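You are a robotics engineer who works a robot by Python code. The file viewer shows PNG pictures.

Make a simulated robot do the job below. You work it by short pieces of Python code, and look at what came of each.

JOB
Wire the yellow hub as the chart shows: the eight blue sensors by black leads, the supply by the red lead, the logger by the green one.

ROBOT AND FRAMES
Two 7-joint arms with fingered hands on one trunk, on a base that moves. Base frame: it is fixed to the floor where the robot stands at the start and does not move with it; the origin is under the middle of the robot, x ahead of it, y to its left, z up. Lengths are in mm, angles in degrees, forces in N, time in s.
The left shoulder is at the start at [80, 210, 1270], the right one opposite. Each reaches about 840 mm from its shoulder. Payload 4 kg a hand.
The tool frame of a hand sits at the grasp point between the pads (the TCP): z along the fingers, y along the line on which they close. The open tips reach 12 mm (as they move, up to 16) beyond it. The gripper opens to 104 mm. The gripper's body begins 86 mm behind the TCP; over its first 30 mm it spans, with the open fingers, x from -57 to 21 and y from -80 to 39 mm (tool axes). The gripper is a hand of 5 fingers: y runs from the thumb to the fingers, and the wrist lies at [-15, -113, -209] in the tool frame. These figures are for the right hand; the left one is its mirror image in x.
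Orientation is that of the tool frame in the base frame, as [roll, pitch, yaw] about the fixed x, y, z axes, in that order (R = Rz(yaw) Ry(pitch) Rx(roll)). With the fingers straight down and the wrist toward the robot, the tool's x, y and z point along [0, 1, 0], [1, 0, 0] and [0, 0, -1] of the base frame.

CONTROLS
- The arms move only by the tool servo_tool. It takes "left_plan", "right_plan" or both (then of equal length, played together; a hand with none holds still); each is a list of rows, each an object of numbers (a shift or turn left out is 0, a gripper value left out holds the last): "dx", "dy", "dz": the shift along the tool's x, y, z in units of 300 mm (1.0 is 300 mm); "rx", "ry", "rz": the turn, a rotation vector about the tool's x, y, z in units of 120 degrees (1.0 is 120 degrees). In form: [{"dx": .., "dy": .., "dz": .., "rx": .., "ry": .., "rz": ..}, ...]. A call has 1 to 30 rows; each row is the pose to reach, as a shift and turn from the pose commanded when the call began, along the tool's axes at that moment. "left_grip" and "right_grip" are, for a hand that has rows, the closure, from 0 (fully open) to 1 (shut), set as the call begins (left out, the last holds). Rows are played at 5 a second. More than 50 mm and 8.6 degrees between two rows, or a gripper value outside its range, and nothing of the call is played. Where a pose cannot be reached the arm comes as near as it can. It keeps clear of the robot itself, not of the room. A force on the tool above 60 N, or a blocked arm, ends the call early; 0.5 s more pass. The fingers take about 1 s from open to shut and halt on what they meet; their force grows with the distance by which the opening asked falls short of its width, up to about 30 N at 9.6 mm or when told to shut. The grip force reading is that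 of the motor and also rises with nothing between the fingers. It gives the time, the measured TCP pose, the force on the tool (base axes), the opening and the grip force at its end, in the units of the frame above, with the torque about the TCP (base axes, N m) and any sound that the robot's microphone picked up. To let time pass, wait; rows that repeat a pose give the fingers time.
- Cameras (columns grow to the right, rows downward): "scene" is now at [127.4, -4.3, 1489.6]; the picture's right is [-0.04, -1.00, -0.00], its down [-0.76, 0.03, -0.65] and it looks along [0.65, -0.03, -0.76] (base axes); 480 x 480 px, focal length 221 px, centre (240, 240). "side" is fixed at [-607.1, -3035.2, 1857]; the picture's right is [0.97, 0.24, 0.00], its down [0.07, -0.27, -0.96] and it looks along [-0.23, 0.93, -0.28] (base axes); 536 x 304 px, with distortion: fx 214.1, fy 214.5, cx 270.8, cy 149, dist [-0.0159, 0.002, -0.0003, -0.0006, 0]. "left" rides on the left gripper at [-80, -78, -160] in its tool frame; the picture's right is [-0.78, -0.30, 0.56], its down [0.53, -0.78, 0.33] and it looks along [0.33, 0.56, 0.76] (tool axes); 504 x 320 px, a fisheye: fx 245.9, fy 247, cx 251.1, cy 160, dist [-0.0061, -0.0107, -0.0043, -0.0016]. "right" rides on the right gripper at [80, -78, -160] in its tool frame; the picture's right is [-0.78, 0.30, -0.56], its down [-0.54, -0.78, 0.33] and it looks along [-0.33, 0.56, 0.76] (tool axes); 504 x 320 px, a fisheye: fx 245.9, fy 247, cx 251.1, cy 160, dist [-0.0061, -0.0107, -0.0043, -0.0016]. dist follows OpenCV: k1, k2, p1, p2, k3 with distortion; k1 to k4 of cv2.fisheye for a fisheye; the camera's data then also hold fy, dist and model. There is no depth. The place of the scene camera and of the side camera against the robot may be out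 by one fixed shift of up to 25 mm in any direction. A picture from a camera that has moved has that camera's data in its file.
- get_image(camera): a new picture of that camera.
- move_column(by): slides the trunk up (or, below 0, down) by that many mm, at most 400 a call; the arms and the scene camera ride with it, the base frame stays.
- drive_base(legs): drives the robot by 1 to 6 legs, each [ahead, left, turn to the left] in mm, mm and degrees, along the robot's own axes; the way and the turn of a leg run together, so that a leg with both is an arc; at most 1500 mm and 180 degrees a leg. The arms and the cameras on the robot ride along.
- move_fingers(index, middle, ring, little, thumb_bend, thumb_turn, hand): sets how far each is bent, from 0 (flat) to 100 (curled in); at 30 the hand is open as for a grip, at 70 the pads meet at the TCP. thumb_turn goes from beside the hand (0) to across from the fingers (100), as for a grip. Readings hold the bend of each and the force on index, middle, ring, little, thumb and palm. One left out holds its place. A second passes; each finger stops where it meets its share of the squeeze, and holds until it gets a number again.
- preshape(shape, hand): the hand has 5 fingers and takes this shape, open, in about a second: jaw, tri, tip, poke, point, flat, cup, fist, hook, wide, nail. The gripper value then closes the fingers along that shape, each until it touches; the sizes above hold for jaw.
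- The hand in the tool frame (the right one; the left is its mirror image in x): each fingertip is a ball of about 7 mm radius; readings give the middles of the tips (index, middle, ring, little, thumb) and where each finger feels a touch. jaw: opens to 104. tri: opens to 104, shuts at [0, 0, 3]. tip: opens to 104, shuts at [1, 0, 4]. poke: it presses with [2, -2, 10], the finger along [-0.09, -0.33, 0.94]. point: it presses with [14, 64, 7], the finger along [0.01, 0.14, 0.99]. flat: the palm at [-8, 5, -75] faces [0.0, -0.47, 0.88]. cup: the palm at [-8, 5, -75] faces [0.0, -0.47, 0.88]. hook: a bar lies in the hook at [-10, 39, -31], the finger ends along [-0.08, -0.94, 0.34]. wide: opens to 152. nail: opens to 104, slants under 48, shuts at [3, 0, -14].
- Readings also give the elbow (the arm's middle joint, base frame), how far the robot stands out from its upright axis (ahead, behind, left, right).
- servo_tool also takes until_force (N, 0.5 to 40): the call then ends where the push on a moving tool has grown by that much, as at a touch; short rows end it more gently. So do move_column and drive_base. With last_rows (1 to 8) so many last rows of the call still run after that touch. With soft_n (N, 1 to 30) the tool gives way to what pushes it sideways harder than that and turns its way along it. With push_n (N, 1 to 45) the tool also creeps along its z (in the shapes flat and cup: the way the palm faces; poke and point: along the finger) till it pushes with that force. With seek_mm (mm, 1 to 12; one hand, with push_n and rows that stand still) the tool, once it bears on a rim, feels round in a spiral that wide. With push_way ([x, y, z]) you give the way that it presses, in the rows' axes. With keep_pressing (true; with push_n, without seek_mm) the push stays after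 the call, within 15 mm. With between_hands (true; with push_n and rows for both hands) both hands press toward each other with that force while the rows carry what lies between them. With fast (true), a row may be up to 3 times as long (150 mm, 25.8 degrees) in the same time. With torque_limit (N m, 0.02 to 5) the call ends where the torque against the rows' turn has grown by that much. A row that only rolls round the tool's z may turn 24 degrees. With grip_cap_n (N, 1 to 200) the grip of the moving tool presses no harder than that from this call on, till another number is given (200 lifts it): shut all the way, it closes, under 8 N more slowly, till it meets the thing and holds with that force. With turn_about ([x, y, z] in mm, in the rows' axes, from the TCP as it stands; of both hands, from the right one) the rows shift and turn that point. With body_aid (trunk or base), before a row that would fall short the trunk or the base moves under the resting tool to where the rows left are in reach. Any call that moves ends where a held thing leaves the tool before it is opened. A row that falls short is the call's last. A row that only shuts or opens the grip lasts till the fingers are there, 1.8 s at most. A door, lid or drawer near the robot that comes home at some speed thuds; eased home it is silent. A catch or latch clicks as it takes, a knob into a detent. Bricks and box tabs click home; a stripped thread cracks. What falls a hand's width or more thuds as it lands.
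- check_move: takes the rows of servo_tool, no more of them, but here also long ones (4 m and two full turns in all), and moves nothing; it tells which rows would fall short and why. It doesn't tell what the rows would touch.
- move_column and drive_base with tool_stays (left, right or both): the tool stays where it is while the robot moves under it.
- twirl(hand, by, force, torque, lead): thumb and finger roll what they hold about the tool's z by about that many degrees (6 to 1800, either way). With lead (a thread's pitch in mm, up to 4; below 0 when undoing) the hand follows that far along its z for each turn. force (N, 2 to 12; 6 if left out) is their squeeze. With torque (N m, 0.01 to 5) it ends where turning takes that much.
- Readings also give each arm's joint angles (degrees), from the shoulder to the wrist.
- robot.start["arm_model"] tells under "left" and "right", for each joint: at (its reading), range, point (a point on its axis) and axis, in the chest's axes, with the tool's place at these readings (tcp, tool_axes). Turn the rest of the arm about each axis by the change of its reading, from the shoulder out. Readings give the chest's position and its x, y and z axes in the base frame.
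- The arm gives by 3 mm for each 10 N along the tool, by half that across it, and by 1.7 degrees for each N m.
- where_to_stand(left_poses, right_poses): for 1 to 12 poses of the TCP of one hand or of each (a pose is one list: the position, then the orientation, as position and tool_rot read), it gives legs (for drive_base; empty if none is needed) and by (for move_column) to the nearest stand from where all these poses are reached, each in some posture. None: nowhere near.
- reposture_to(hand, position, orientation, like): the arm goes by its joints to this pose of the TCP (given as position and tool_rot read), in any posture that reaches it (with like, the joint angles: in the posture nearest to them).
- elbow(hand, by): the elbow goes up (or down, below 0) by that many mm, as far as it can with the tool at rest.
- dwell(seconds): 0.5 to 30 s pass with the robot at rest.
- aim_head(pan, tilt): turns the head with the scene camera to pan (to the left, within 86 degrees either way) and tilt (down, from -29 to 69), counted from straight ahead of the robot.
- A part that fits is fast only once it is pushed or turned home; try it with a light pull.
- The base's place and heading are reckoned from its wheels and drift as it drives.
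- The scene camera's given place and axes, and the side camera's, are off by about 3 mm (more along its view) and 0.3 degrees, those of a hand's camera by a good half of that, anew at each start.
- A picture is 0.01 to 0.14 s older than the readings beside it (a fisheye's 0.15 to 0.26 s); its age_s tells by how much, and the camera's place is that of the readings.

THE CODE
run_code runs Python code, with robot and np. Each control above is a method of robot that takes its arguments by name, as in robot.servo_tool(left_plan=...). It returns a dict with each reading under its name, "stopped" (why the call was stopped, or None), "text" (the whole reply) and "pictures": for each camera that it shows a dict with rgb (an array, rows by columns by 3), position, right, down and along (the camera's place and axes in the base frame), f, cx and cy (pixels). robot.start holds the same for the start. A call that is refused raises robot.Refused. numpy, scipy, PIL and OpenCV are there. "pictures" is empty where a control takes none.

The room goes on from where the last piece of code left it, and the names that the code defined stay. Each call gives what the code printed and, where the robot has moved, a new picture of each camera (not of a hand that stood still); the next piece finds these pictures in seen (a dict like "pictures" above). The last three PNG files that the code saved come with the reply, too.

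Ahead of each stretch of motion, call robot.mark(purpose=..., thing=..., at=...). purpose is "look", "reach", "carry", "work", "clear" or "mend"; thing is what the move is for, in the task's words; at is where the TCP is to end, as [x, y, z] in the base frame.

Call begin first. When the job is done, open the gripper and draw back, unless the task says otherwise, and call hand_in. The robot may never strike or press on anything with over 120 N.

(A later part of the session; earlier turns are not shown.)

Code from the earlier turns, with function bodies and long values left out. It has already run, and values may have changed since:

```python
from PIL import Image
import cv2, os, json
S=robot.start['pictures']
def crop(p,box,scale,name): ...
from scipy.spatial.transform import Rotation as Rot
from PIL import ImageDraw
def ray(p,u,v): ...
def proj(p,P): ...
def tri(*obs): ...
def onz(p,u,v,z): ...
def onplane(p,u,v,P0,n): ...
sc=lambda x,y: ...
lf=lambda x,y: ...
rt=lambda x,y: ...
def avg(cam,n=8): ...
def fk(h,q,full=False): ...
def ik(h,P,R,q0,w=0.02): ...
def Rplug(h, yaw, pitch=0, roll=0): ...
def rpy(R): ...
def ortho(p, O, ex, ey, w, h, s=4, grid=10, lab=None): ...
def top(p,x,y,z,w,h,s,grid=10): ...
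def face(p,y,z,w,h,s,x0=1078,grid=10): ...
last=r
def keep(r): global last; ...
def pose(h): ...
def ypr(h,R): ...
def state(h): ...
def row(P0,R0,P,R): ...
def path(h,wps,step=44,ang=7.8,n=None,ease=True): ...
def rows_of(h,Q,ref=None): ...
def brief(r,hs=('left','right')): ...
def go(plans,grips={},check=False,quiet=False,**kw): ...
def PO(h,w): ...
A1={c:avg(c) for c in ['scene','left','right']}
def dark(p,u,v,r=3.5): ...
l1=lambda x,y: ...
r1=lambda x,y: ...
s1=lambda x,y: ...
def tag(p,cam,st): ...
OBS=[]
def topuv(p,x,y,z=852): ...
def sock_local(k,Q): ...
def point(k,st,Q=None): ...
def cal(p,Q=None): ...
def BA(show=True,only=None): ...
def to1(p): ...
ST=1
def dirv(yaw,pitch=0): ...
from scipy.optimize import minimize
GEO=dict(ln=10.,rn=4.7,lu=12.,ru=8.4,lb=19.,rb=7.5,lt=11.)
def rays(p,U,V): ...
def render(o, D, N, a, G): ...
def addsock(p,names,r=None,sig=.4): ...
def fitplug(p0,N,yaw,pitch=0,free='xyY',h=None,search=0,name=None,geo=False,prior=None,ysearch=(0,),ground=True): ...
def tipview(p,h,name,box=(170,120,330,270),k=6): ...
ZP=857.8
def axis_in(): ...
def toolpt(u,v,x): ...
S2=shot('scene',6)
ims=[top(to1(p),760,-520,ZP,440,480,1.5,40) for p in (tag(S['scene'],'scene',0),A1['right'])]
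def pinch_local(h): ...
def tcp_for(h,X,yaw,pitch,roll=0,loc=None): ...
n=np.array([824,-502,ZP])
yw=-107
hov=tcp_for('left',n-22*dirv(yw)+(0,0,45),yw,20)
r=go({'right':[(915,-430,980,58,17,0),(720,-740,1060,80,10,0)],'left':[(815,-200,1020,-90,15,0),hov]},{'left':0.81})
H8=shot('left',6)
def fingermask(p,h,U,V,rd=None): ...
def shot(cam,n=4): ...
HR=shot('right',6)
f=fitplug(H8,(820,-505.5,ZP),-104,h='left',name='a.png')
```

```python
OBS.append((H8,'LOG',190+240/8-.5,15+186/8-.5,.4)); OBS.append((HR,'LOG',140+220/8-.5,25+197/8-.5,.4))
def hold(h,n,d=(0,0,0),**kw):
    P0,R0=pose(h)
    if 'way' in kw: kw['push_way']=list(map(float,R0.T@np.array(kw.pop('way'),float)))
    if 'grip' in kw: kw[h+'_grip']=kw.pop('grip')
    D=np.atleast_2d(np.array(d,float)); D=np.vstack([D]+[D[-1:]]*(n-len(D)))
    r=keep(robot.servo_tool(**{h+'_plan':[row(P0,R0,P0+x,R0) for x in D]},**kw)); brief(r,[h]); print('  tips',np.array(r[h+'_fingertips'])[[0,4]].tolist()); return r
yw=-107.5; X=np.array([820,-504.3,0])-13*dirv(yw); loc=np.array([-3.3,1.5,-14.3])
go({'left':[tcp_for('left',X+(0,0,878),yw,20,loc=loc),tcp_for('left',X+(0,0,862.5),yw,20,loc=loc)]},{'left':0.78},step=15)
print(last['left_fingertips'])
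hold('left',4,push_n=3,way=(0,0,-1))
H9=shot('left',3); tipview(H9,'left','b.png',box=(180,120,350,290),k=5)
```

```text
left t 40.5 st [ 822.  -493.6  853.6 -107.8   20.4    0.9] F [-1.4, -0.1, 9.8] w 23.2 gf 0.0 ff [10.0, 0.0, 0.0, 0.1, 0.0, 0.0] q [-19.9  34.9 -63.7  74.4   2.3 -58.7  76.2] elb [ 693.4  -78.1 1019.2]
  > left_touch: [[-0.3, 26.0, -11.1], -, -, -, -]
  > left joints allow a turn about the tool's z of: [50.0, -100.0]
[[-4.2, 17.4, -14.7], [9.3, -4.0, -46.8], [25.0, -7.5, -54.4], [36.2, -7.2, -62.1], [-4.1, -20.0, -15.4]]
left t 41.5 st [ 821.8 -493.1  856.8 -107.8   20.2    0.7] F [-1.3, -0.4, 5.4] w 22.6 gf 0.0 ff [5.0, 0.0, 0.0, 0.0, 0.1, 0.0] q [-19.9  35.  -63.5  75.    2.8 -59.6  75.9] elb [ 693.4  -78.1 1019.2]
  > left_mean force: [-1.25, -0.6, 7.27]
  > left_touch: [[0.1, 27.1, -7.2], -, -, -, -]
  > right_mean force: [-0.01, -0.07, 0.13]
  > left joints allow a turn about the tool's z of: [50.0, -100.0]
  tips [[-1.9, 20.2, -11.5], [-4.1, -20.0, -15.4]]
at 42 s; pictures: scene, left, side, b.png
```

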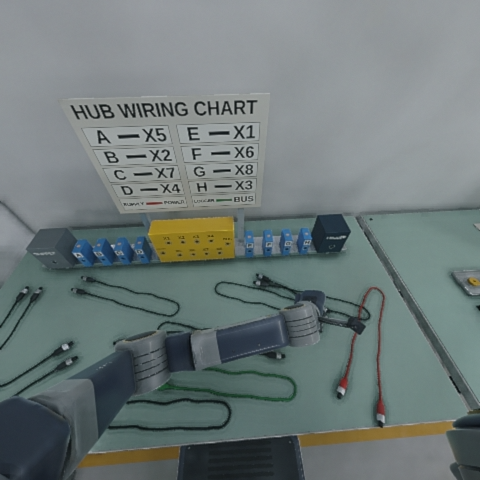

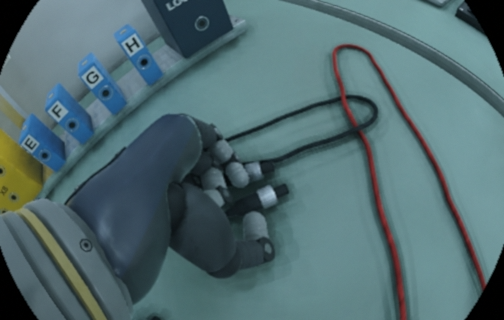

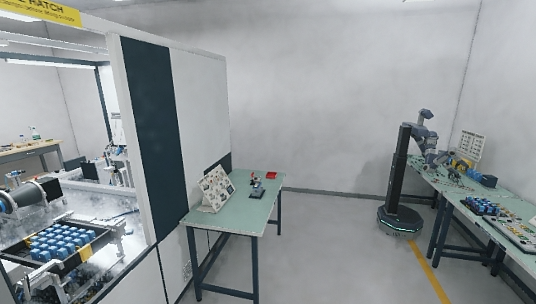

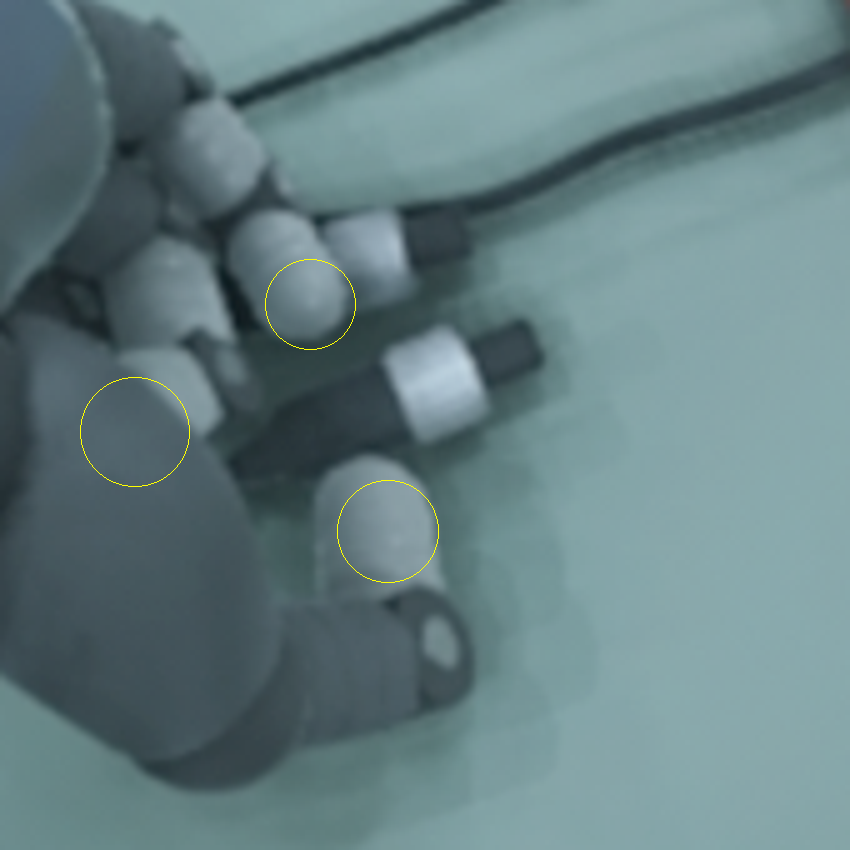

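```python
e=np.array([-0.954,0.30,0])
hold('left',6,d=[e*3+(0,0,0),e*6+(0,0,-2.5),e*9+(0,0,-5),e*12+(0,0,-7.5),e*13+(0,0,-9)])
H9=shot('left',3); tipview(H9,'left','b.png',box=(180,120,350,290),k=5)
print(fitplug(H9,(815,-503,ZP),-107,h='left',name='a.png',search=6))
```

```text
left t 44.2 st [ 812.6 -489.2  854.4 -107.3   20.2    1.5] F [0.6, 1.4, 14.4] w 24.0 gf 0.0 ff [14.3, 0.0, 0.0, 0.0, 0.0, 0.0] q [-19.4  32.9 -64.1  76.6  -0.5 -59.9  77.4] elb [ 686.1  -74.8 1013.5]
  > left_touch: [[1.6, 34.9, -11.9], -, -, -, -]
  > left joints allow a turn about the tool's z of: [50.0, -110.0]
  tips [[-2.1, 18.8, -13.8], [-4.1, -20.0, -15.4]]
(array([ 818.1, -503.1,  857.8]), -107.86679962657291, 0.0)
at 44 s; pictures: scene, left, side, b.png, a.png
```

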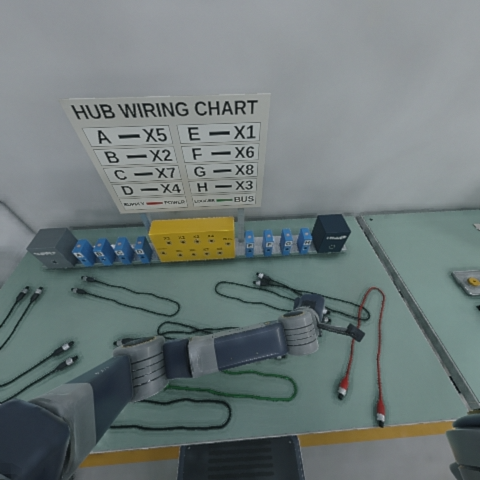

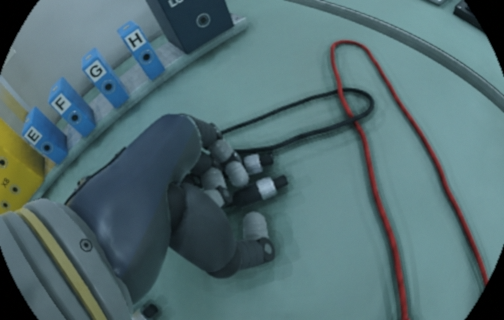

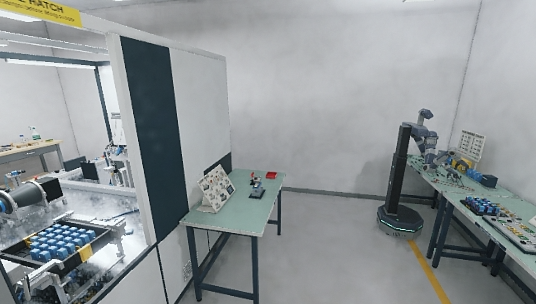

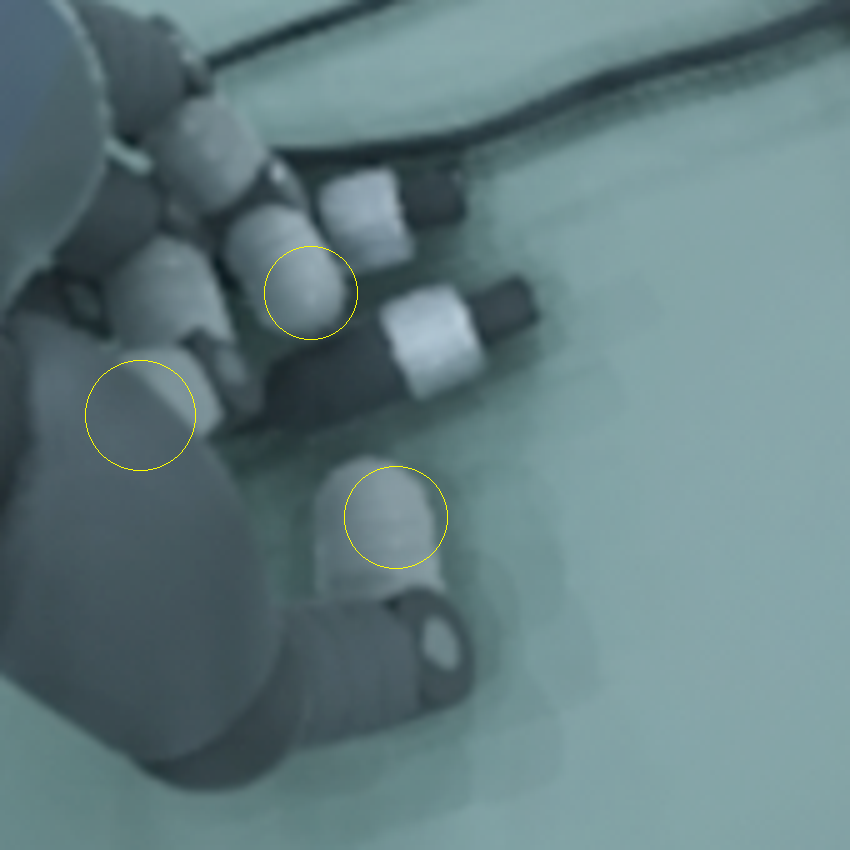

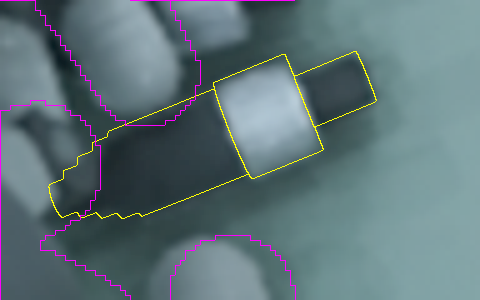

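```python
hold('left',7,d=[e*0+(0,0,6),e*5+(0,0,6.5),e*10+(0,0,6),e*15+(0,0,5),e*20+(0,0,3.5),e*23+(0,0,1.5)])
H9=shot('left',3); tipview(H9,'left','b.png',box=(180,120,350,290),k=5)
print(fitplug(H9,(797,-497,ZP),-112,h='left',name='a.png',search=9,ysearch=(-10,0,10)))
```

```text
left t 46.2 st [ 787.8 -481.3  847.8 -107.4   20.1    0.2] F [0.1, 0.1, -0.4] w 23.1 gf 0.0 ff [0.1, 0.1, 0.1, 0.0, 0.0, 0.0] q [-18.6  29.4 -65.   80.4  -2.4 -62.4  77.7] elb [ 670.9  -67.8 1005.9]
  > left joints allow a turn about the tool's z of: [50.0, -130.0]
  tips [[-2.1, 18.8, -13.8], [-4.1, -20.0, -15.4]]
(array([ 790. , -491.3,  857.8]), -116.04347442900306, 0.0)
at 46 s; pictures: scene, left, side, b.png, a.png
```

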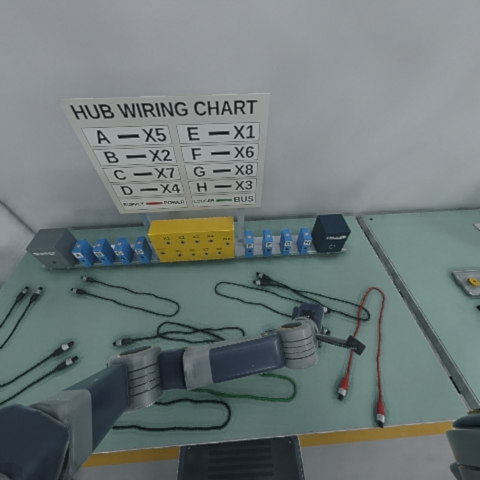

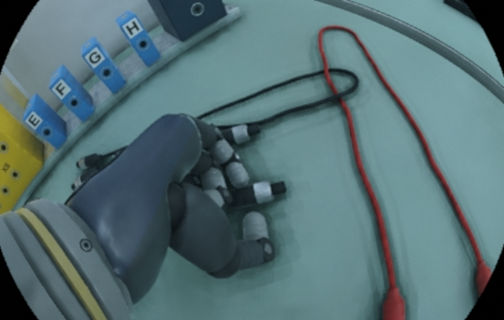

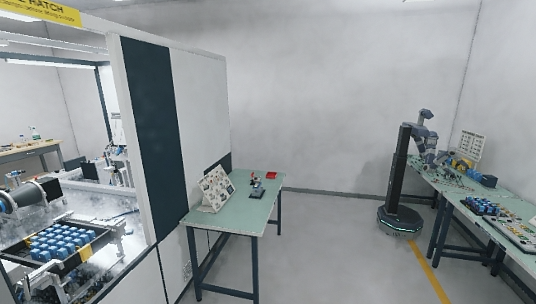

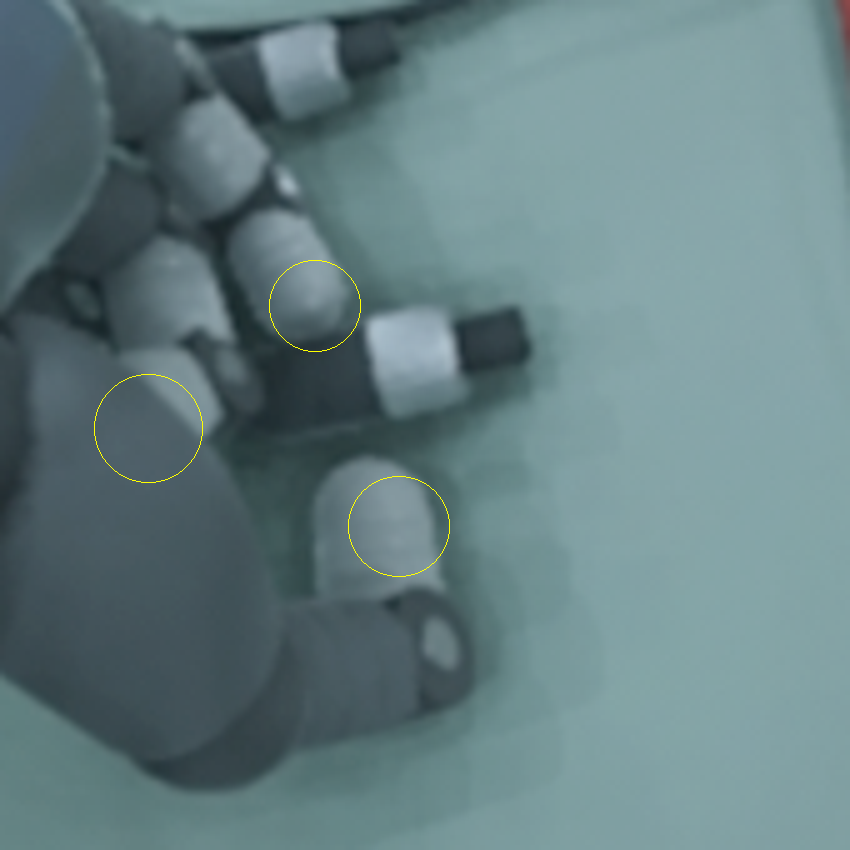

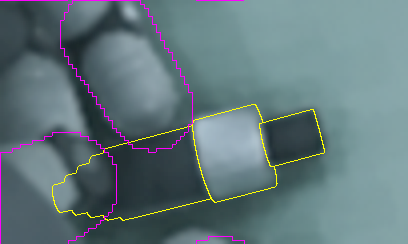

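```python
yw=-116; X=np.array([790,-491.3,0])-13*dirv(yw); loc=np.array([-2,1.0,-14.3])
w=tcp_for('left',X+(0,0,859.5),yw,20,loc=loc); print(w)
go({'left':[w]},n=None) if False else None
P0,R0=pose('left')
r=keep(robot.servo_tool(left_plan=[row(P0,R0,(P0+w[:3])/2,Rplug('left',-111.7,20)),row(P0,R0,w[:3],Rplug('left',yw,20))]+[row(P0,R0,w[:3],Rplug('left',yw,20))]*3,push_n=3,push_way=list(map(float,R0.T@np.array([0,0,-1.])))));brief(r,['left'])
hold('left',8,grip=1.0,grip_cap_n=5,push_n=3,way=(0,0,-1))
H10=shot('left',3); tipview(H10,'left','b.png',box=(200,140,320,270),k=7)
```

```text
[ 793.5 -481.9  845.4 -116.    20.     0. ]
left t 47.4 st [ 793.5 -482.6  842.7 -116.1   19.8    0. ] F [-1.6, 0.0, 3.2] w 23.4 gf 0.0 ff [1.5, 0.0, 0.0, 0.0, 1.5, 0.0] q [-14.8  30.8 -66.5  78.7   5.7 -56.1  65.8] elb [ 677.7  -59.4 1008.6]
  > left_mean force: [0.18, 0.2, 2.08]
  > left_touch: [[2.2, 17.3, -9.0], -, -, -, [2.2, -21.9, -8.5]]
  > right_mean force: [0.01, 0.03, -0.21]
  > left joints allow a turn about the tool's z of: [40.0, -120.0]
left t 49.3 st [ 793.2 -481.   843.7 -116.1   19.8    0. ] F [0.3, 0.2, 2.9] w 11.7 gf 5.2 ff [7.1, 0.1, 0.0, 0.1, 5.9, 0.0] q [-14.7  30.6 -66.5  78.7   5.7 -56.   65.8] elb [ 681.3  -58.4 1007. ]
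  > left_mean force: [0.23, -0.41, 3.1]
  > left_touch: [[-1.2, 10.6, -12.1], -, -, -, [-2.4, -10.9, -14.8]]
  > right_mean force: [0.12, -0.2, 0.23]
  > left joints allow a turn about the tool's z of: [40.0, -120.0]
  tips [[-2.9, 12.2, -13.8], [-3.1, -14.0, -15.9]]
at 49 s; pictures: scene, left, side, b.png
```

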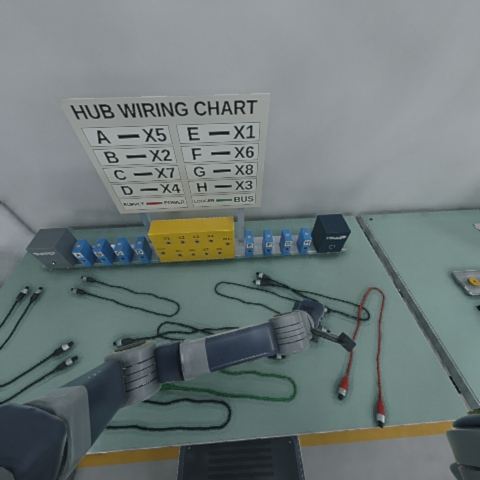

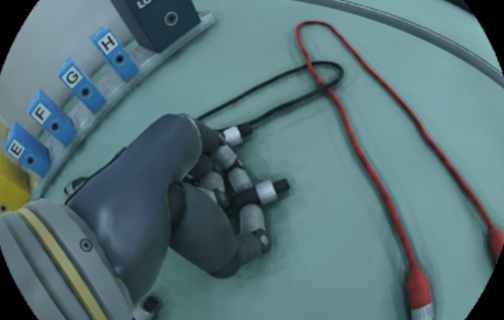

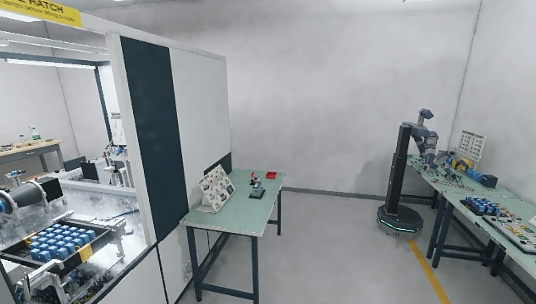

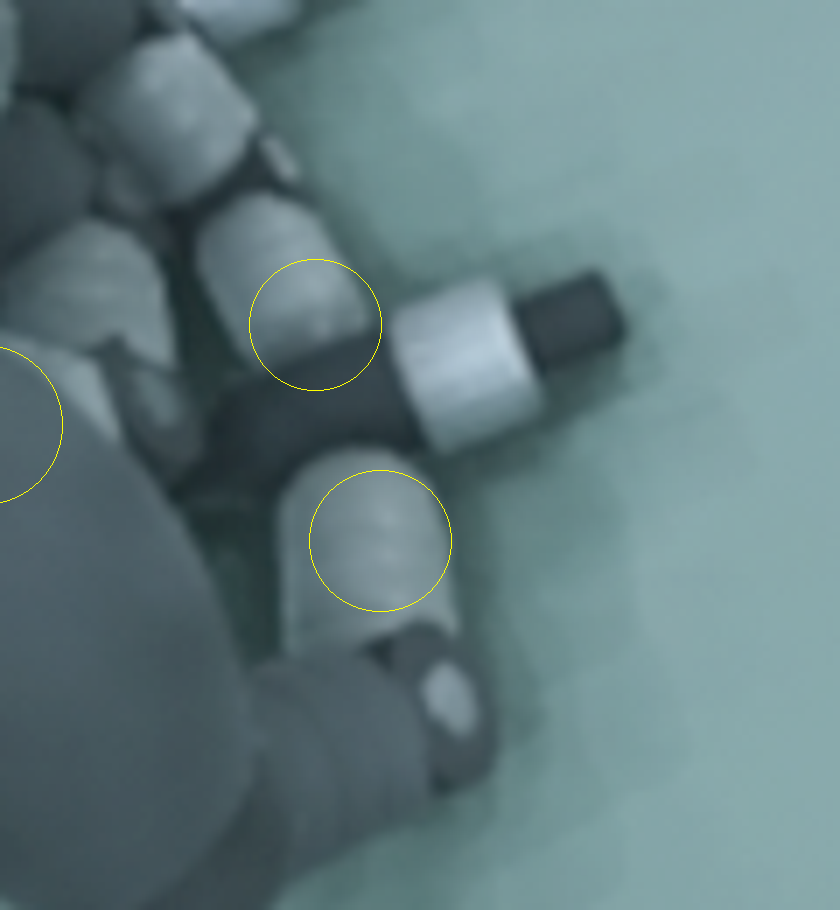

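```python
def inhand(p,h,N0=None,A0_=None,name='a.png',free='alYP',search=0,w=1.):
    rd=p['rd']; P=np.array(rd[h+'_position']);R=Rot.from_euler('xyz',rd[h+'_tool_rot'],degrees=True).as_matrix()
    N=P+R@N0; a=R@A0_; yw=np.degrees(np.arctan2(a[1],a[0])); pt=np.degrees(np.arcsin(a[2]))
    # the plug's axis runs through the pinch: fit the slide along it, the shift across it and two turns
    C=N-13*a
    def prior(n,y,pp):
        ax=dirv(y,pp); d=(C-n); d=d-(d@ax)*ax; dl=R.T@d
        return w*2e-3*((dl[1]/2.5)**2+(dl[2]/.7)**2+(dl[0]/.7)**2)
    n,y,pp=fitplug(p,N,yw,pt,free='xyzYP',h=h,name=name,ground=False,prior=prior,search=search)
    NL=R.T@(n-P); AL=R.T@dirv(y,pp); s=1 if h=='right' else -1
    print('nut',n,'yaw %.1f pitch %.1f'%(y,pp),'| tool nut',NL,'tip',NL+AL*16.2,'lean %.1f skew %.1f'%(np.degrees(np.arcsin(AL[2])),np.degrees(np.arctan2(AL[1],s*AL[0]))))
    return NL,AL
f=fitplug(H10,(790,-491.3,ZP),-116,h='left'); print(f)
P0,R0=pose('left'); NL=R0.T@(f[0]-P0); AL=R0.T@dirv(f[1]); print(NL,AL)
inhand(H10,'left',NL,AL,name=None)
robot.mark(purpose='carry',thing='plug of the black lead to hub port X7',at=[1012,-165,889])
hold('left',6,d=[(0,0,0),(0,0,1),(0,0,4),(0,0,12),(0,0,20),(0,0,26)],grip=1.0,grip_cap_n=18)
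H11=shot('left',3); tipview(H11,'left','b.png',box=(200,140,320,270),k=7)
NL2,AL2=inhand(H11,'left',NL,AL)
```

```text
(array([ 789.1, -492. ,  857.8]), -117.77142698918604, 0.0)
[-15.8   1.1  -9.3] [-0.9 -0.   0.3]
nut [ 787.7 -491.4  858.3] yaw -115.9 pitch 1.2 | tool nut [-16.   -0.4  -9.7] tip [-31.4  -0.3  -4.6] lean 18.6 skew 0.2
left t 51.0 st [ 793.7 -480.8  866.6 -116.    19.9   -0.1] F [-0.3, -0.1, -0.2] w 8.7 gf 8.0 ff [8.6, 0.0, 0.0, 0.0, 8.6, 0.1] q [-14.8  31.9 -65.4  82.4   7.1 -60.4  65. ] elb [ 684.1  -59.9 1009. ]
  > left_touch: [[-2.6, 7.1, -14.2], -, -, -, [-2.7, -7.9, -14.6]]
  > left joints allow a turn about the tool's z of: [50.0, -130.0]
  tips [[-4.2, 11.2, -13.0], [-3.0, -14.5, -15.1]]
nut [ 787.9 -492.3  881.2] yaw -119.1 pitch 1.8 | tool nut [-17.1  -0.2  -9.3] tip [-32.5  -1.   -4.3] lean 18.0 skew -3.2
at 51 s; pictures: scene, left, side, b.png, a.png
```

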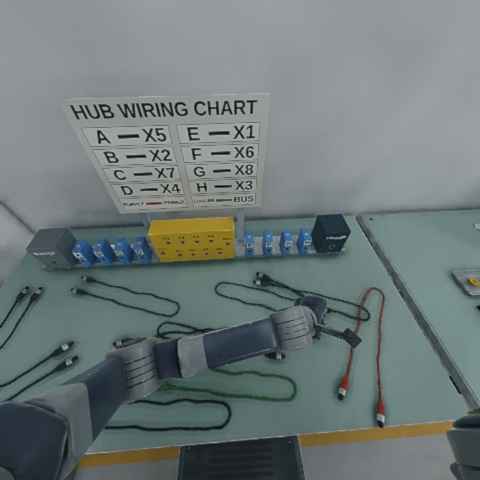

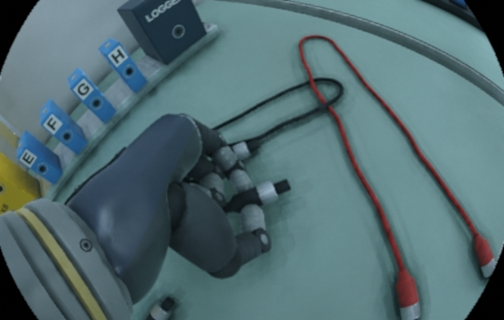

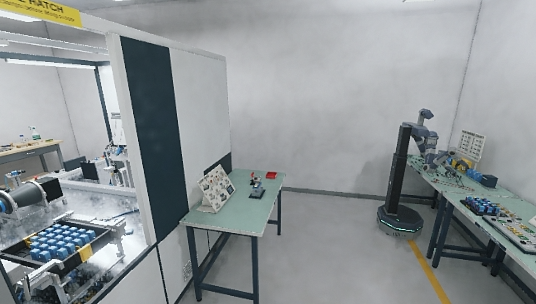

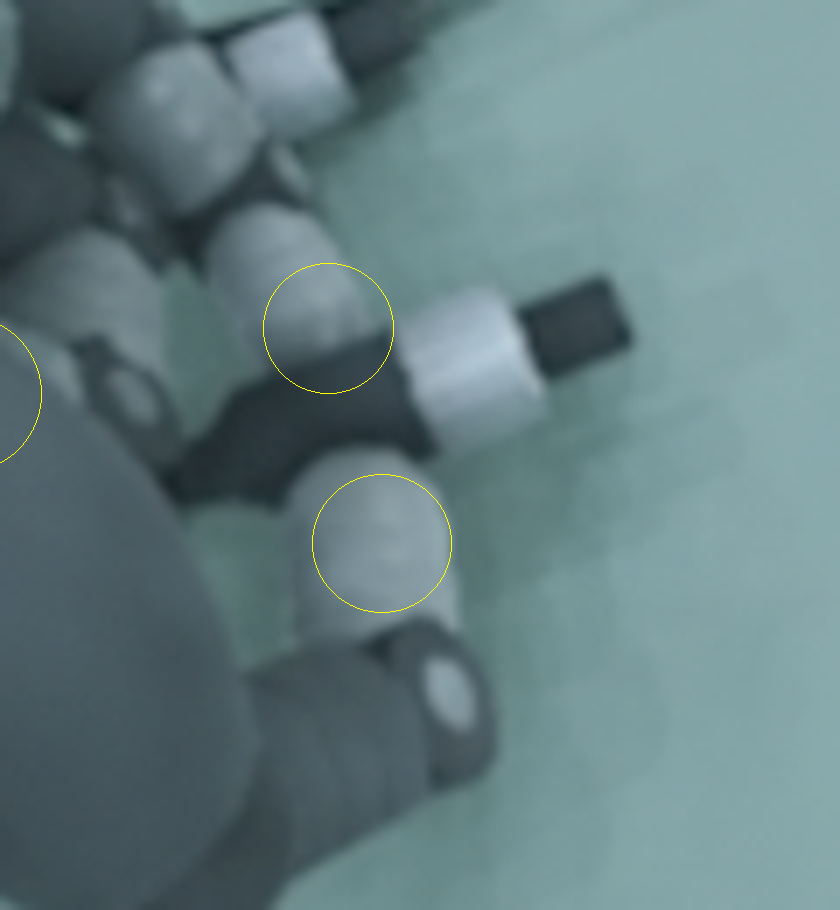

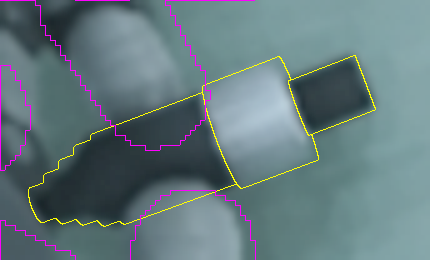

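```python
def align(h,NL,AL,sock,gap,roll):
    ax=axis_in(); yawS=np.degrees(np.arctan2(ax[1],ax[0]))
    R=Rplug(h,yawS,np.degrees(np.arcsin(AL[2])),roll); v=R@AL; c=np.cross(v,ax)
    R=Rot.from_rotvec(c/max(np.linalg.norm(c),1e-9)*np.arcsin(np.linalg.norm(c))).as_matrix()@R
    tip=NL+AL*(GEO['lu']/2+GEO['ln'])
    return np.r_[point(sock,ST)-gap*ax-R@tip,ypr(h,R)]
NL,AL=NL2,AL2
w=align('left',NL,AL,'X7',18,-18); print(w)
W=[(797,-472,905,-108,20,0),(850,-320,935,-55,20,-8),(w[0]-35,w[1]-8,w[2]+10,w[3]-5,w[4],w[5]),w]
c=go({'left':W},check=True)
if 'every row' in c['text']:
    r=go({'left':W},step=32,ang=7); print(r['left_fingertips'])
    H12=shot('left',6); tipview(H12,'left','b.png',box=(200,110,380,270),k=6)
    NL2,AL2=inhand(H12,'left',NL,AL)
```

```text
[ 983.5 -168.7  888.1    4.7   17.1  -18. ]
18 rows: every row is in reach
left fingertips at the last pose, as now bent (base frame): [[980.0, -155.0, 898.0], [955.0, -157.0, 940.0], [938.0, -160.0, 942.0], [925.0, -161.0, 945.0], [981.0, -178.0, 908.0]]
left t 55.4 st [ 983.6 -168.2  888.6    4.9   16.9  -17.9] F [0.8, -0.3, 0.7] w 8.2 gf 8.0 ff [7.9, 0.0, 0.1, 0.0, 7.9, 0.0] q [  -6.3   34.2  -30.7   75.9   -7.8 -107.   132.7] elb [ 686.7  -47.  1014.8]
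  > left_touch: [[-2.4, 7.5, -13.4], -, -, -, [-3.2, -8.9, -15.3]]
  > left joints allow a turn about the tool's z of: [320.0, -50.0]
[[-4.2, 11.2, -13.0], [9.1, -2.2, -59.0], [24.5, -3.9, -64.8], [36.9, -4.8, -70.8], [-3.0, -14.5, -15.1]]
nut [ 994.6 -163.5  901.3] yaw 0.1 pitch -3.2 | tool nut [-14.7  -0.3  -9.4] tip [-29.7  -1.4  -3.4] lean 21.4 skew -3.9
at 56 s; pictures: scene, left, side, b.png, a.png
```

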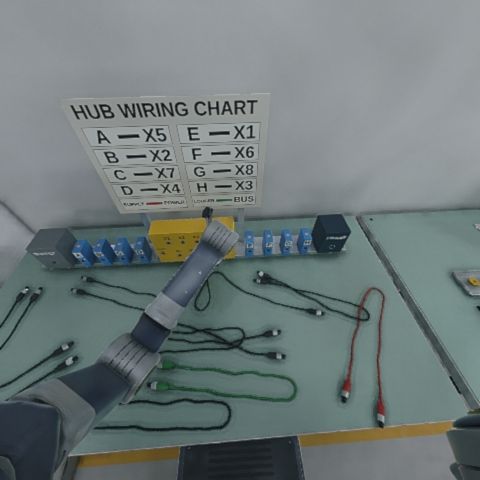

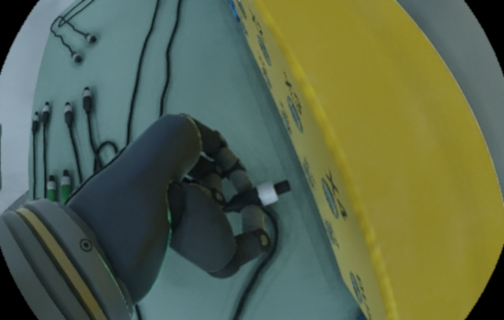

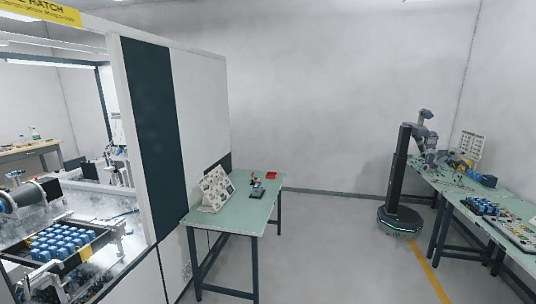

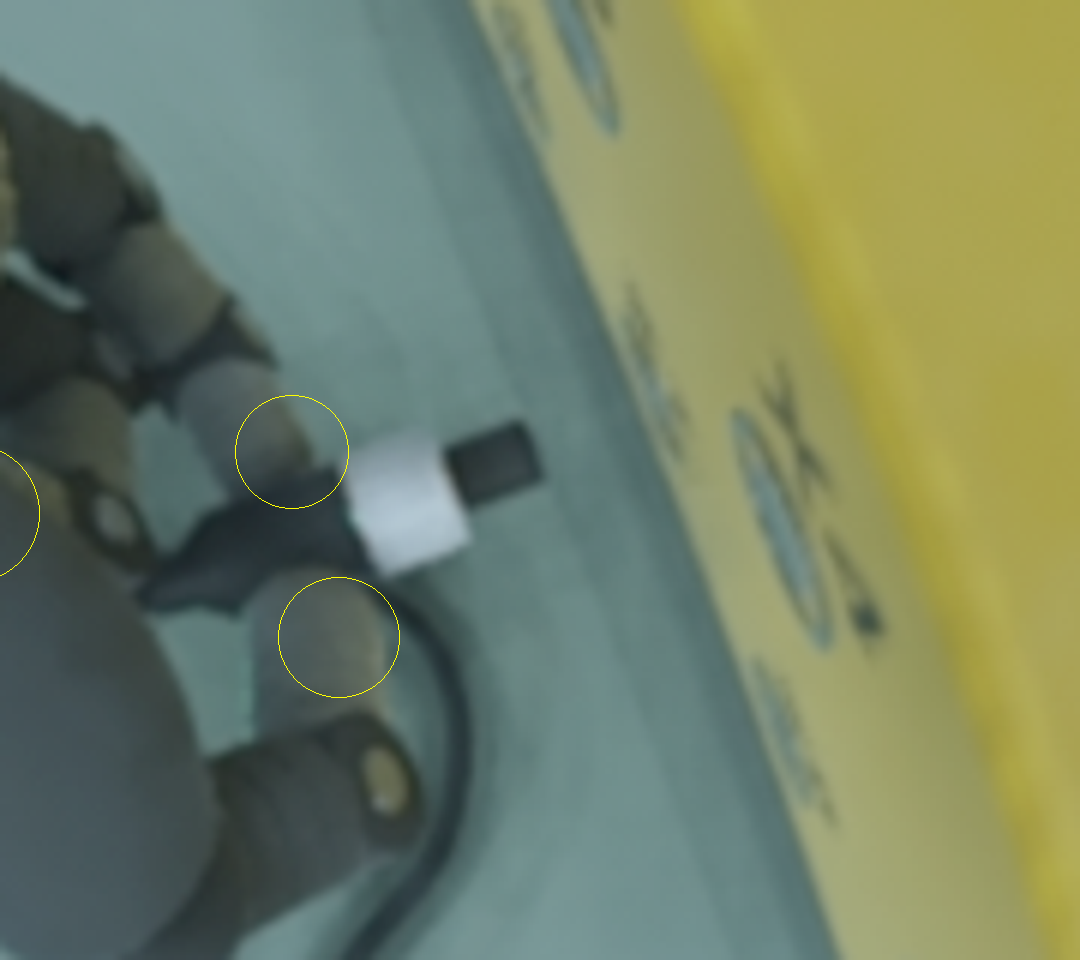

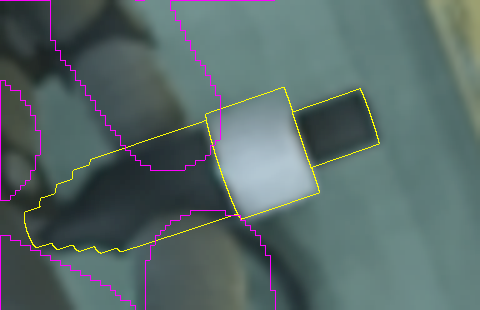

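```python
MOUNT={}
for h in('left','right'):
    p=S[h]; P=np.array(robot.start[h+'_position']);R=Rot.from_euler('xyz',robot.start[h+'_tool_rot'],degrees=True).as_matrix()
    C=np.array([p['right'],p['down'],p['along']]).T; MOUNT[h]=(R.T@(p['position']-P),R.T@C); print(h,MOUNT[h][0],np.round(MOUNT[h][1].T,3).tolist())
for H in(H8,H9,H10,H11,H12):
    rd=H['rd']; P=np.array(rd['left_position']);R=Rot.from_euler('xyz',rd['left_tool_rot'],degrees=True).as_matrix()
    C=np.array([H['right'],H['down'],H['along']]).T; print(R.T@(H['position']-P),Rot.from_matrix(R.T@C@MOUNT['left'][1].T).as_rotvec(degrees=True))
g=robot.get_image(camera='left'); print(g.keys(), g.get('text'))
def ringview(p,socks,name,box,k=6,plug=None,gam=.8):
    q=cal(p); im=Image.fromarray(np.clip(255*(p['rgb']/255.)**gam,0,255).astype(np.uint8)).crop(box); im=im.resize((im.width*k,im.height*k),Image.BICUBIC); d=ImageDraw.Draw(im)
    ax=axis_in(); ey=np.cross([0,0,1],ax); f=lambda X:tuple((proj(q,X)+.5-box[:2])*k)
    for s in socks:
        X=point(s,p['st'])
        for t in np.linspace(0,2*np.pi,16,endpoint=False):
            u,v=f(X+9.5*(np.cos(t)*ey+np.sin(t)*np.array([0,0,1]))); d.ellipse([u-1.5,v-1.5,u+1.5,v+1.5],fill=(255,0,0))
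    X=point(socks[0],p['st']); d.line([f(X),f(X-45*ax)],fill=(255,0,255))
    im.save(name)
ringview(H12,['X7','X6','X8','X3','X4','X2'],'a.png',(230,70,380,260),k=6)
```

```text
left [ -81.4  -76.4 -160.4] [[-0.776, -0.295, 0.557], [0.535, -0.777, 0.332], [0.335, 0.556, 0.761]]
right [  82.2  -81.1 -157.4] [[-0.775, 0.296, -0.559], [-0.536, -0.776, 0.332], [-0.335, 0.557, 0.76]]
Traceback (most recent call last):
  File "code35", line 7, in <module>
    rd=H['rd']; P=np.array(rd['left_position']);R=Rot.from_euler('xyz',rd['left_tool_rot'],degrees=True).as_matrix()
       ~^^^^^^
KeyError: 'rd'
at 56 s; pictures: none, as the robot has not moved
```

```python
for h,H in[('left',H9),('left',H10),('left',H11),('left',H12),('right',HR)]:
    rd=H['rd']; P=np.array(rd[h+'_position']);R=Rot.from_euler('xyz',rd[h+'_tool_rot'],degrees=True).as_matrix()
    C=np.array([H['right'],H['down'],H['along']]).T; print(R.T@(H['position']-P),np.round(Rot.from_matrix(R.T@C@MOUNT[h][1].T).as_rotvec(degrees=True),2).tolist())
g=robot.get_image(camera='left'); print(g.keys()); print(g.get('text'))
print(g['pictures']['left']['position'],H12['position'],seen['left']['position'])
def ringview(p,socks,name,box,k=6,plug=None,gam=.8):
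    q=cal(p); im=Image.fromarray(np.clip(255*(p['rgb']/255.)**gam,0,255).astype(np.uint8)).crop(box); im=im.resize((im.width*k,im.height*k),Image.BICUBIC); d=ImageDraw.Draw(im)
    ax=axis_in(); ey=np.cross([0,0,1],ax); f=lambda X:tuple((proj(q,X)+.5-box[:2])*k)
    for s in socks:
        X=point(s,p['st'])
        for t in np.linspace(0,2*np.pi,16,endpoint=False):
            u,v=f(X+9.5*(np.cos(t)*ey+np.sin(t)*np.array([0,0,1]))); d.ellipse([u-1.5,v-1.5,u+1.5,v+1.5],fill=(255,0,0))
    X=point(socks[0],p['st']); d.line([f(X),f(X-45*ax)],fill=(255,0,255))
    im.save(name)
ringview(H12,['X7','X6','X8','X3','X4','X2'],'a.png',(230,70,380,260),k=6)
```

```text
[ -81.3  -76.7 -162.6] [0.01, 0.06, 0.07]
[ -80.1  -76.5 -159.8] [-0.04, -0.14, -0.09]
[ -81.6  -78.1 -161.9] [-0.02, -0.03, 0.07]
[ -79.2  -77.6 -160.6] [0.06, 0.01, 0.09]
[  79.4  -80.5 -158.6] [0.07, 0.21, 0.04]
dict_keys(['stopped', 'text', 'taken', 'pictures'])
taken
[1013.9 -185.2 1080.6] [1014.1 -185.  1080.6] [1014.1 -185.  1080.6]
at 57 s; pictures: a.png
```

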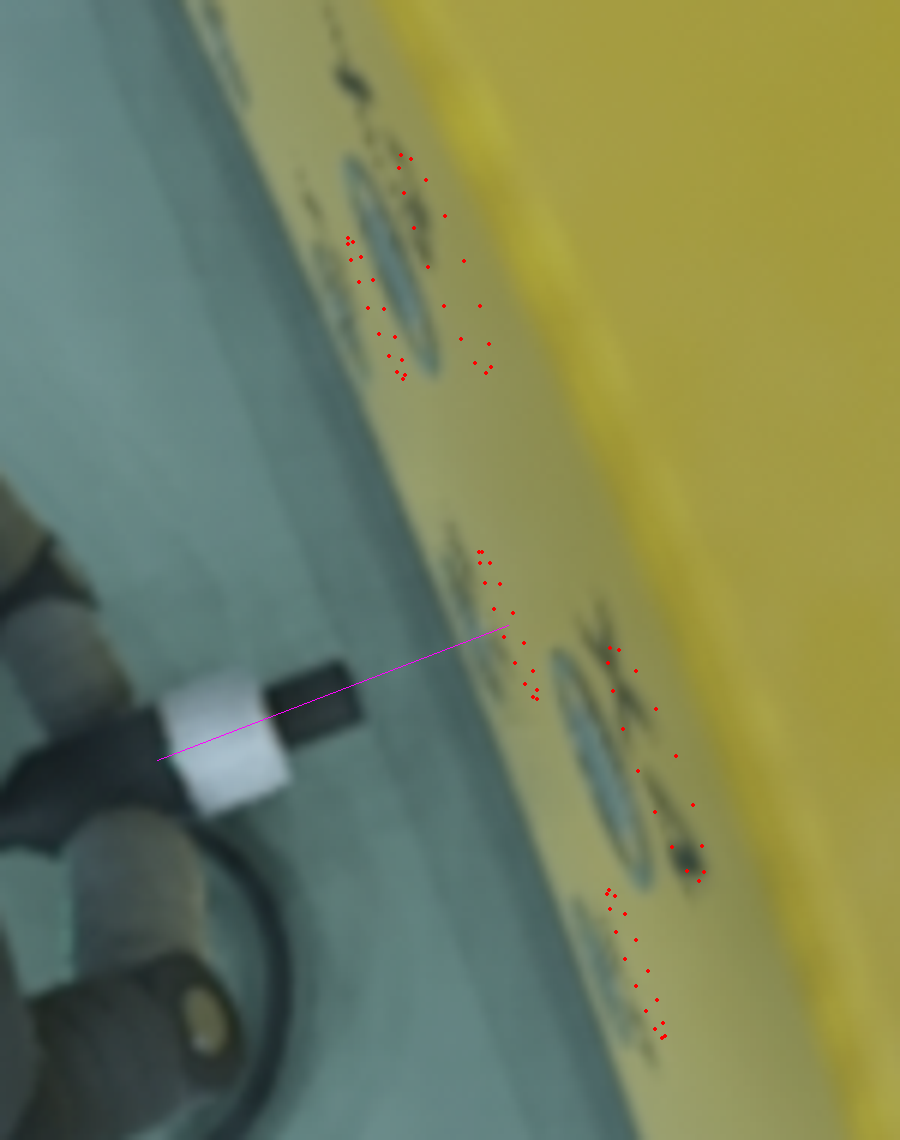

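```python
def fitrings(p0,socks,search=6,sig=(3,3,2),verbose=True):
    p=cal(p0); ax=axis_in(); ey=np.cross([0,0,1],ax); items=[]
    for s in socks:
        X=point(s,p['st']); dist=np.linalg.norm(X-p['position'])
        pts=proj(p,np.array([X+a*ey*11+b*np.array([0,0,10])+c*search*ax+d*search*ey*.6 for a in(-1,1) for b in(-1,1) for c in(-1,1) for d in(-1,1)]))
        u0,v0=np.maximum(np.floor(pts.min(0)-2).astype(int),0);u1,v1=np.minimum(np.ceil(pts.max(0)+2).astype(int),p['rgb'].shape[1::-1])
        if u1-u0<5 or v1-v0<5: continue
        ss=3; U,V=np.meshgrid((np.arange((u1-u0)*ss)+.5)/ss-.5+u0,(np.arange((v1-v0)*ss)+.5)/ss-.5+v0); D=rays(p,U,V)
        I=p['rgb'][v0:v1,u0:u1].astype(float); t=I.sum(2)+30
        F=np.stack([200*I[...,2]/t,200*I[...,0]/t,25*np.log(t)],-1)
        items.append((s,X,D,F,(u1-u0,v1-v0)))
    def score(d,each=False):
        o=p['position']+d; out=[]
        for s,X,D,F,sz in items:
            Q=o+D*(((X-o)@ax)/(D@ax))[...,None]-X; r=np.hypot(Q@ey,Q[...,2])
            dn=lambda m,g=.75:cv2.GaussianBlur(cv2.resize(m.astype(np.float32),sz,interpolation=cv2.INTER_AREA),(0,0),g)
            disc=dn(r<5);ring=dn((r>7.7)&(r<9.9)); w=np.clip(dn(r<11.3,1.0)*1.5,0,1)
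            m=w>.02
            if m.sum()<12: out.append(0); continue
            sw=np.sqrt(w[m])[:,None]; A=np.stack([disc[m],ring[m],np.ones(m.sum())],1)*sw; Y=F[m]*sw
            c=np.linalg.solve(A.T@A+1e-3*np.eye(3),A.T@Y); mu=(F[m]*sw**2).sum(0)/(sw**2).sum()
            tot=(((F[m]-mu)*sw)**2).sum()+(sw**2).sum()*4; res=((Y-A@c)**2).sum()+(sw**2).sum()*4
            out.append(1-res/tot)
        return out if each else -sum(out)+.01*((d/np.array(sig))**2).sum()
    g=np.arange(-search,search+.1,1.); best=min(((score(np.array([a,b,0])),a,b) for a in g for b in g))
    x=np.array([best[1],best[2],0.])
    x=minimize(score,x,method='Nelder-Mead',options=dict(initial_simplex=np.vstack([x,x+np.eye(3)*.8]),xatol=.03,fatol=1e-4)).x
    if verbose: print('camera shift',x,dict(zip([i[0] for i in items],np.round(score(x,True),2).tolist())))
    q=dict(p0); q['position']=p0['position']+x; q['dshift']=x
    return q
Q12=fitrings(H12,['X2','X3','X4','X6','X7','X8'])
ringview(Q12,['X7','X6','X8','X3','X4','X2'],'a.png',(230,70,380,260),k=5)
def toolpose(p,h):
    # the hand's pose that belongs to this picture's camera pose
    m=np.array([-80 if h=='left' else 80,-78,-160.]); C=np.array([p['right'],p['down'],p['along']]).T; R=C@MOUNT[h][1].T
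    return p['position']-R@m,R
def inhand(p,h,N0,A0_,name='a.png',search=0,w=1.,quiet=False):
    P,R=toolpose(p,h); p=dict(p); p['rd']={**p['rd'],h+'_position':P,h+'_tool_rot':rpy(R)}
    N=P+R@N0; a=R@A0_; yw=np.degrees(np.arctan2(a[1],a[0])); pt=np.degrees(np.arcsin(a[2])); C=N-13*a
    def prior(n,y,pp):
        ax=dirv(y,pp); d=(C-n); d=d-(d@ax)*ax; dl=R.T@d
        return w*2e-3*((dl[1]/2.5)**2+(dl[2]/.7)**2+(dl[0]/.7)**2)
    n,y,pp=fitplug(p,N,yw,pt,free='xyzYP',h=h,name=name,ground=False,prior=prior,search=search)
    NL=R.T@(n-P); AL=R.T@dirv(y,pp); s=1 if h=='right' else -1
    if not quiet: print('nut',n,'yaw %.1f pitch %.1f'%(y,pp),'| tool nut',NL,'tip',NL+AL*16.2,'lean %.1f skew %.1f'%(np.degrees(np.arcsin(AL[2])),np.degrees(np.arctan2(AL[1],s*AL[0]))))
    return NL,AL
f=fitplug(H10,(790,-491.3,ZP),-116,h='left'); P0,R0=toolpose(H10,'left'); NL0=R0.T@(f[0]-P0); AL0=R0.T@dirv(f[1]); print(NL0,AL0)
for H in(H10,H11,Q12): NL2,AL2=inhand(H,'left',NL0,AL0,name=None)
P0,R0=toolpose(Q12,'left'); print('tip-socket',P0+R0@(NL2+16.2*AL2)-point('X7',1),'tcp by rings',P0,'read',pose('left')[0])
```

```text
camera shift [ 4.2 -1.  -0.3] {'X2': 0.77, 'X3': 0.75, 'X4': 0.71, 'X6': 0.38, 'X7': 0.47, 'X8': 0.51}
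[-15.5  -0.4  -9.6] [-0.9 -0.   0.3]
nut [ 787.7 -491.4  858.4] yaw -115.7 pitch 1.5 | tool nut [-15.8  -1.9 -10.1] tip [-31.1  -1.8  -4.9] lean 18.5 skew 0.4
nut [ 787.  -491.9  883.4] yaw -119.1 pitch 1.6 | tool nut [-16.1  -1.2  -9.6] tip [-31.5  -2.1  -4.5] lean 18.3 skew -3.2
nut [ 999.1 -164.6  902. ] yaw -0.1 pitch -0.3 | tool nut [-16.   -1.2  -9.6] tip [-31.3  -2.5  -4.4] lean 18.7 skew -4.8
tip-socket [-15.6  -2.2   0.5] tcp by rings [ 986.9 -168.8  888.4] read [ 983.6 -168.2  888.6]
at 57 s; pictures: a.png
```

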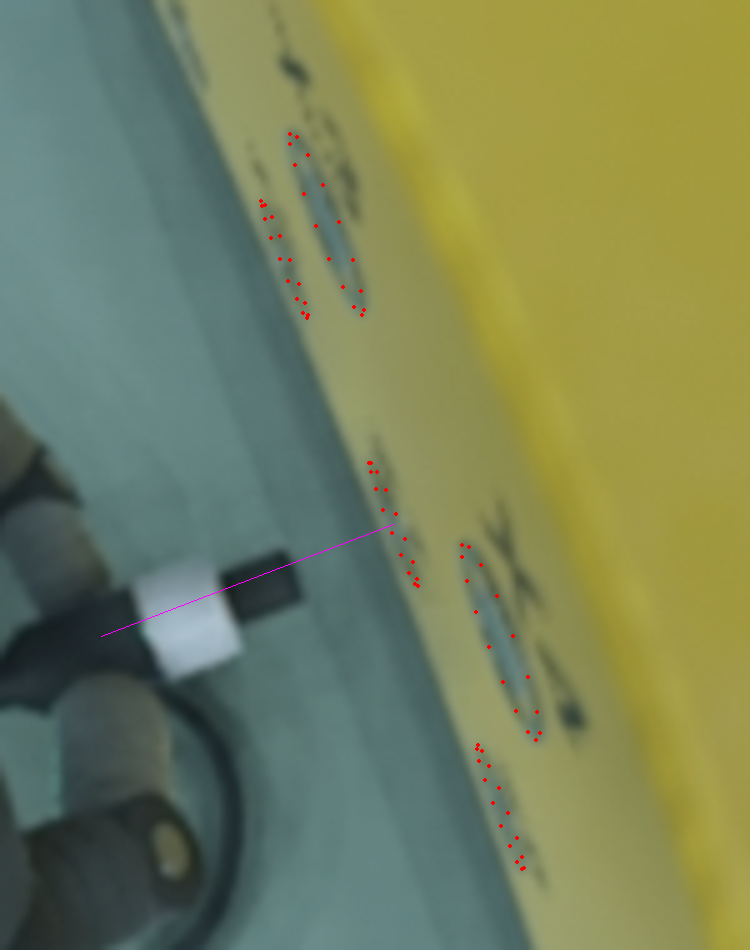

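```python
robot.mark(purpose='work',thing='plug into hub port X7',at=[1009.5,-165.7,888.3])
ax=axis_in(); ey=np.cross([0,0,1],ax); Pst=pose('left')[0]
c0=ey*1.8+np.array([0,0,-.3])
r=hold('left',1,d=[c0+ax*s for s in (5,10,13,14.5,16,17.5,19,20.5,22,23.5,25,26.5,28)],until_force=4)
print('advanced',(pose('left')[0]-Pst)@ax)
H13=shot('left',4); Q13=H13
inhand(H13,'left',NL2,AL2,name=None); ringview(H13,['X7'],'a.png',(220,130,340,250),k=7)
```

```text
STOPPED stopped in row 8 (left hand): the force on the tool changed by as much as was asked; the commanded pose now lies on the row's line, as far along as the tool got
left t 59.0 st [ 998.3 -167.4  888.5    4.9   17.1  -17.9] F [-2.9, 0.5, 0.7] w 8.9 gf 13.9 ff [12.3, 0.0, 0.1, 0.1, 12.2, 0.0] q [  -6.6   36.5  -29.8   72.1   -7.2 -105.1  132.1] elb [ 693.8  -45.7 1018.6]
  > left_touch: [[-3.0, 5.8, -14.0], -, -, -, [-3.5, -9.6, -14.9]]
  > left joints allow a turn about the tool's z of: [310.0, -90.0]
  > stopped in row 8 (left hand): the force on the tool changed by as much as was asked; the commanded pose now lies on the row's line, as far along as the tool got
  tips [[-3.4, 9.6, -13.8], [-3.0, -14.5, -15.1]]
advanced 14.716255514489612
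nut [1008.  -162.2  900.4] yaw 1.2 pitch -19.1 | tool nut [-12.4   0.5  -7.8] tip [-25.5   1.2   1.8] lean 36.3 skew 3.1
at 59 s; pictures: scene, left, side, a.png
```

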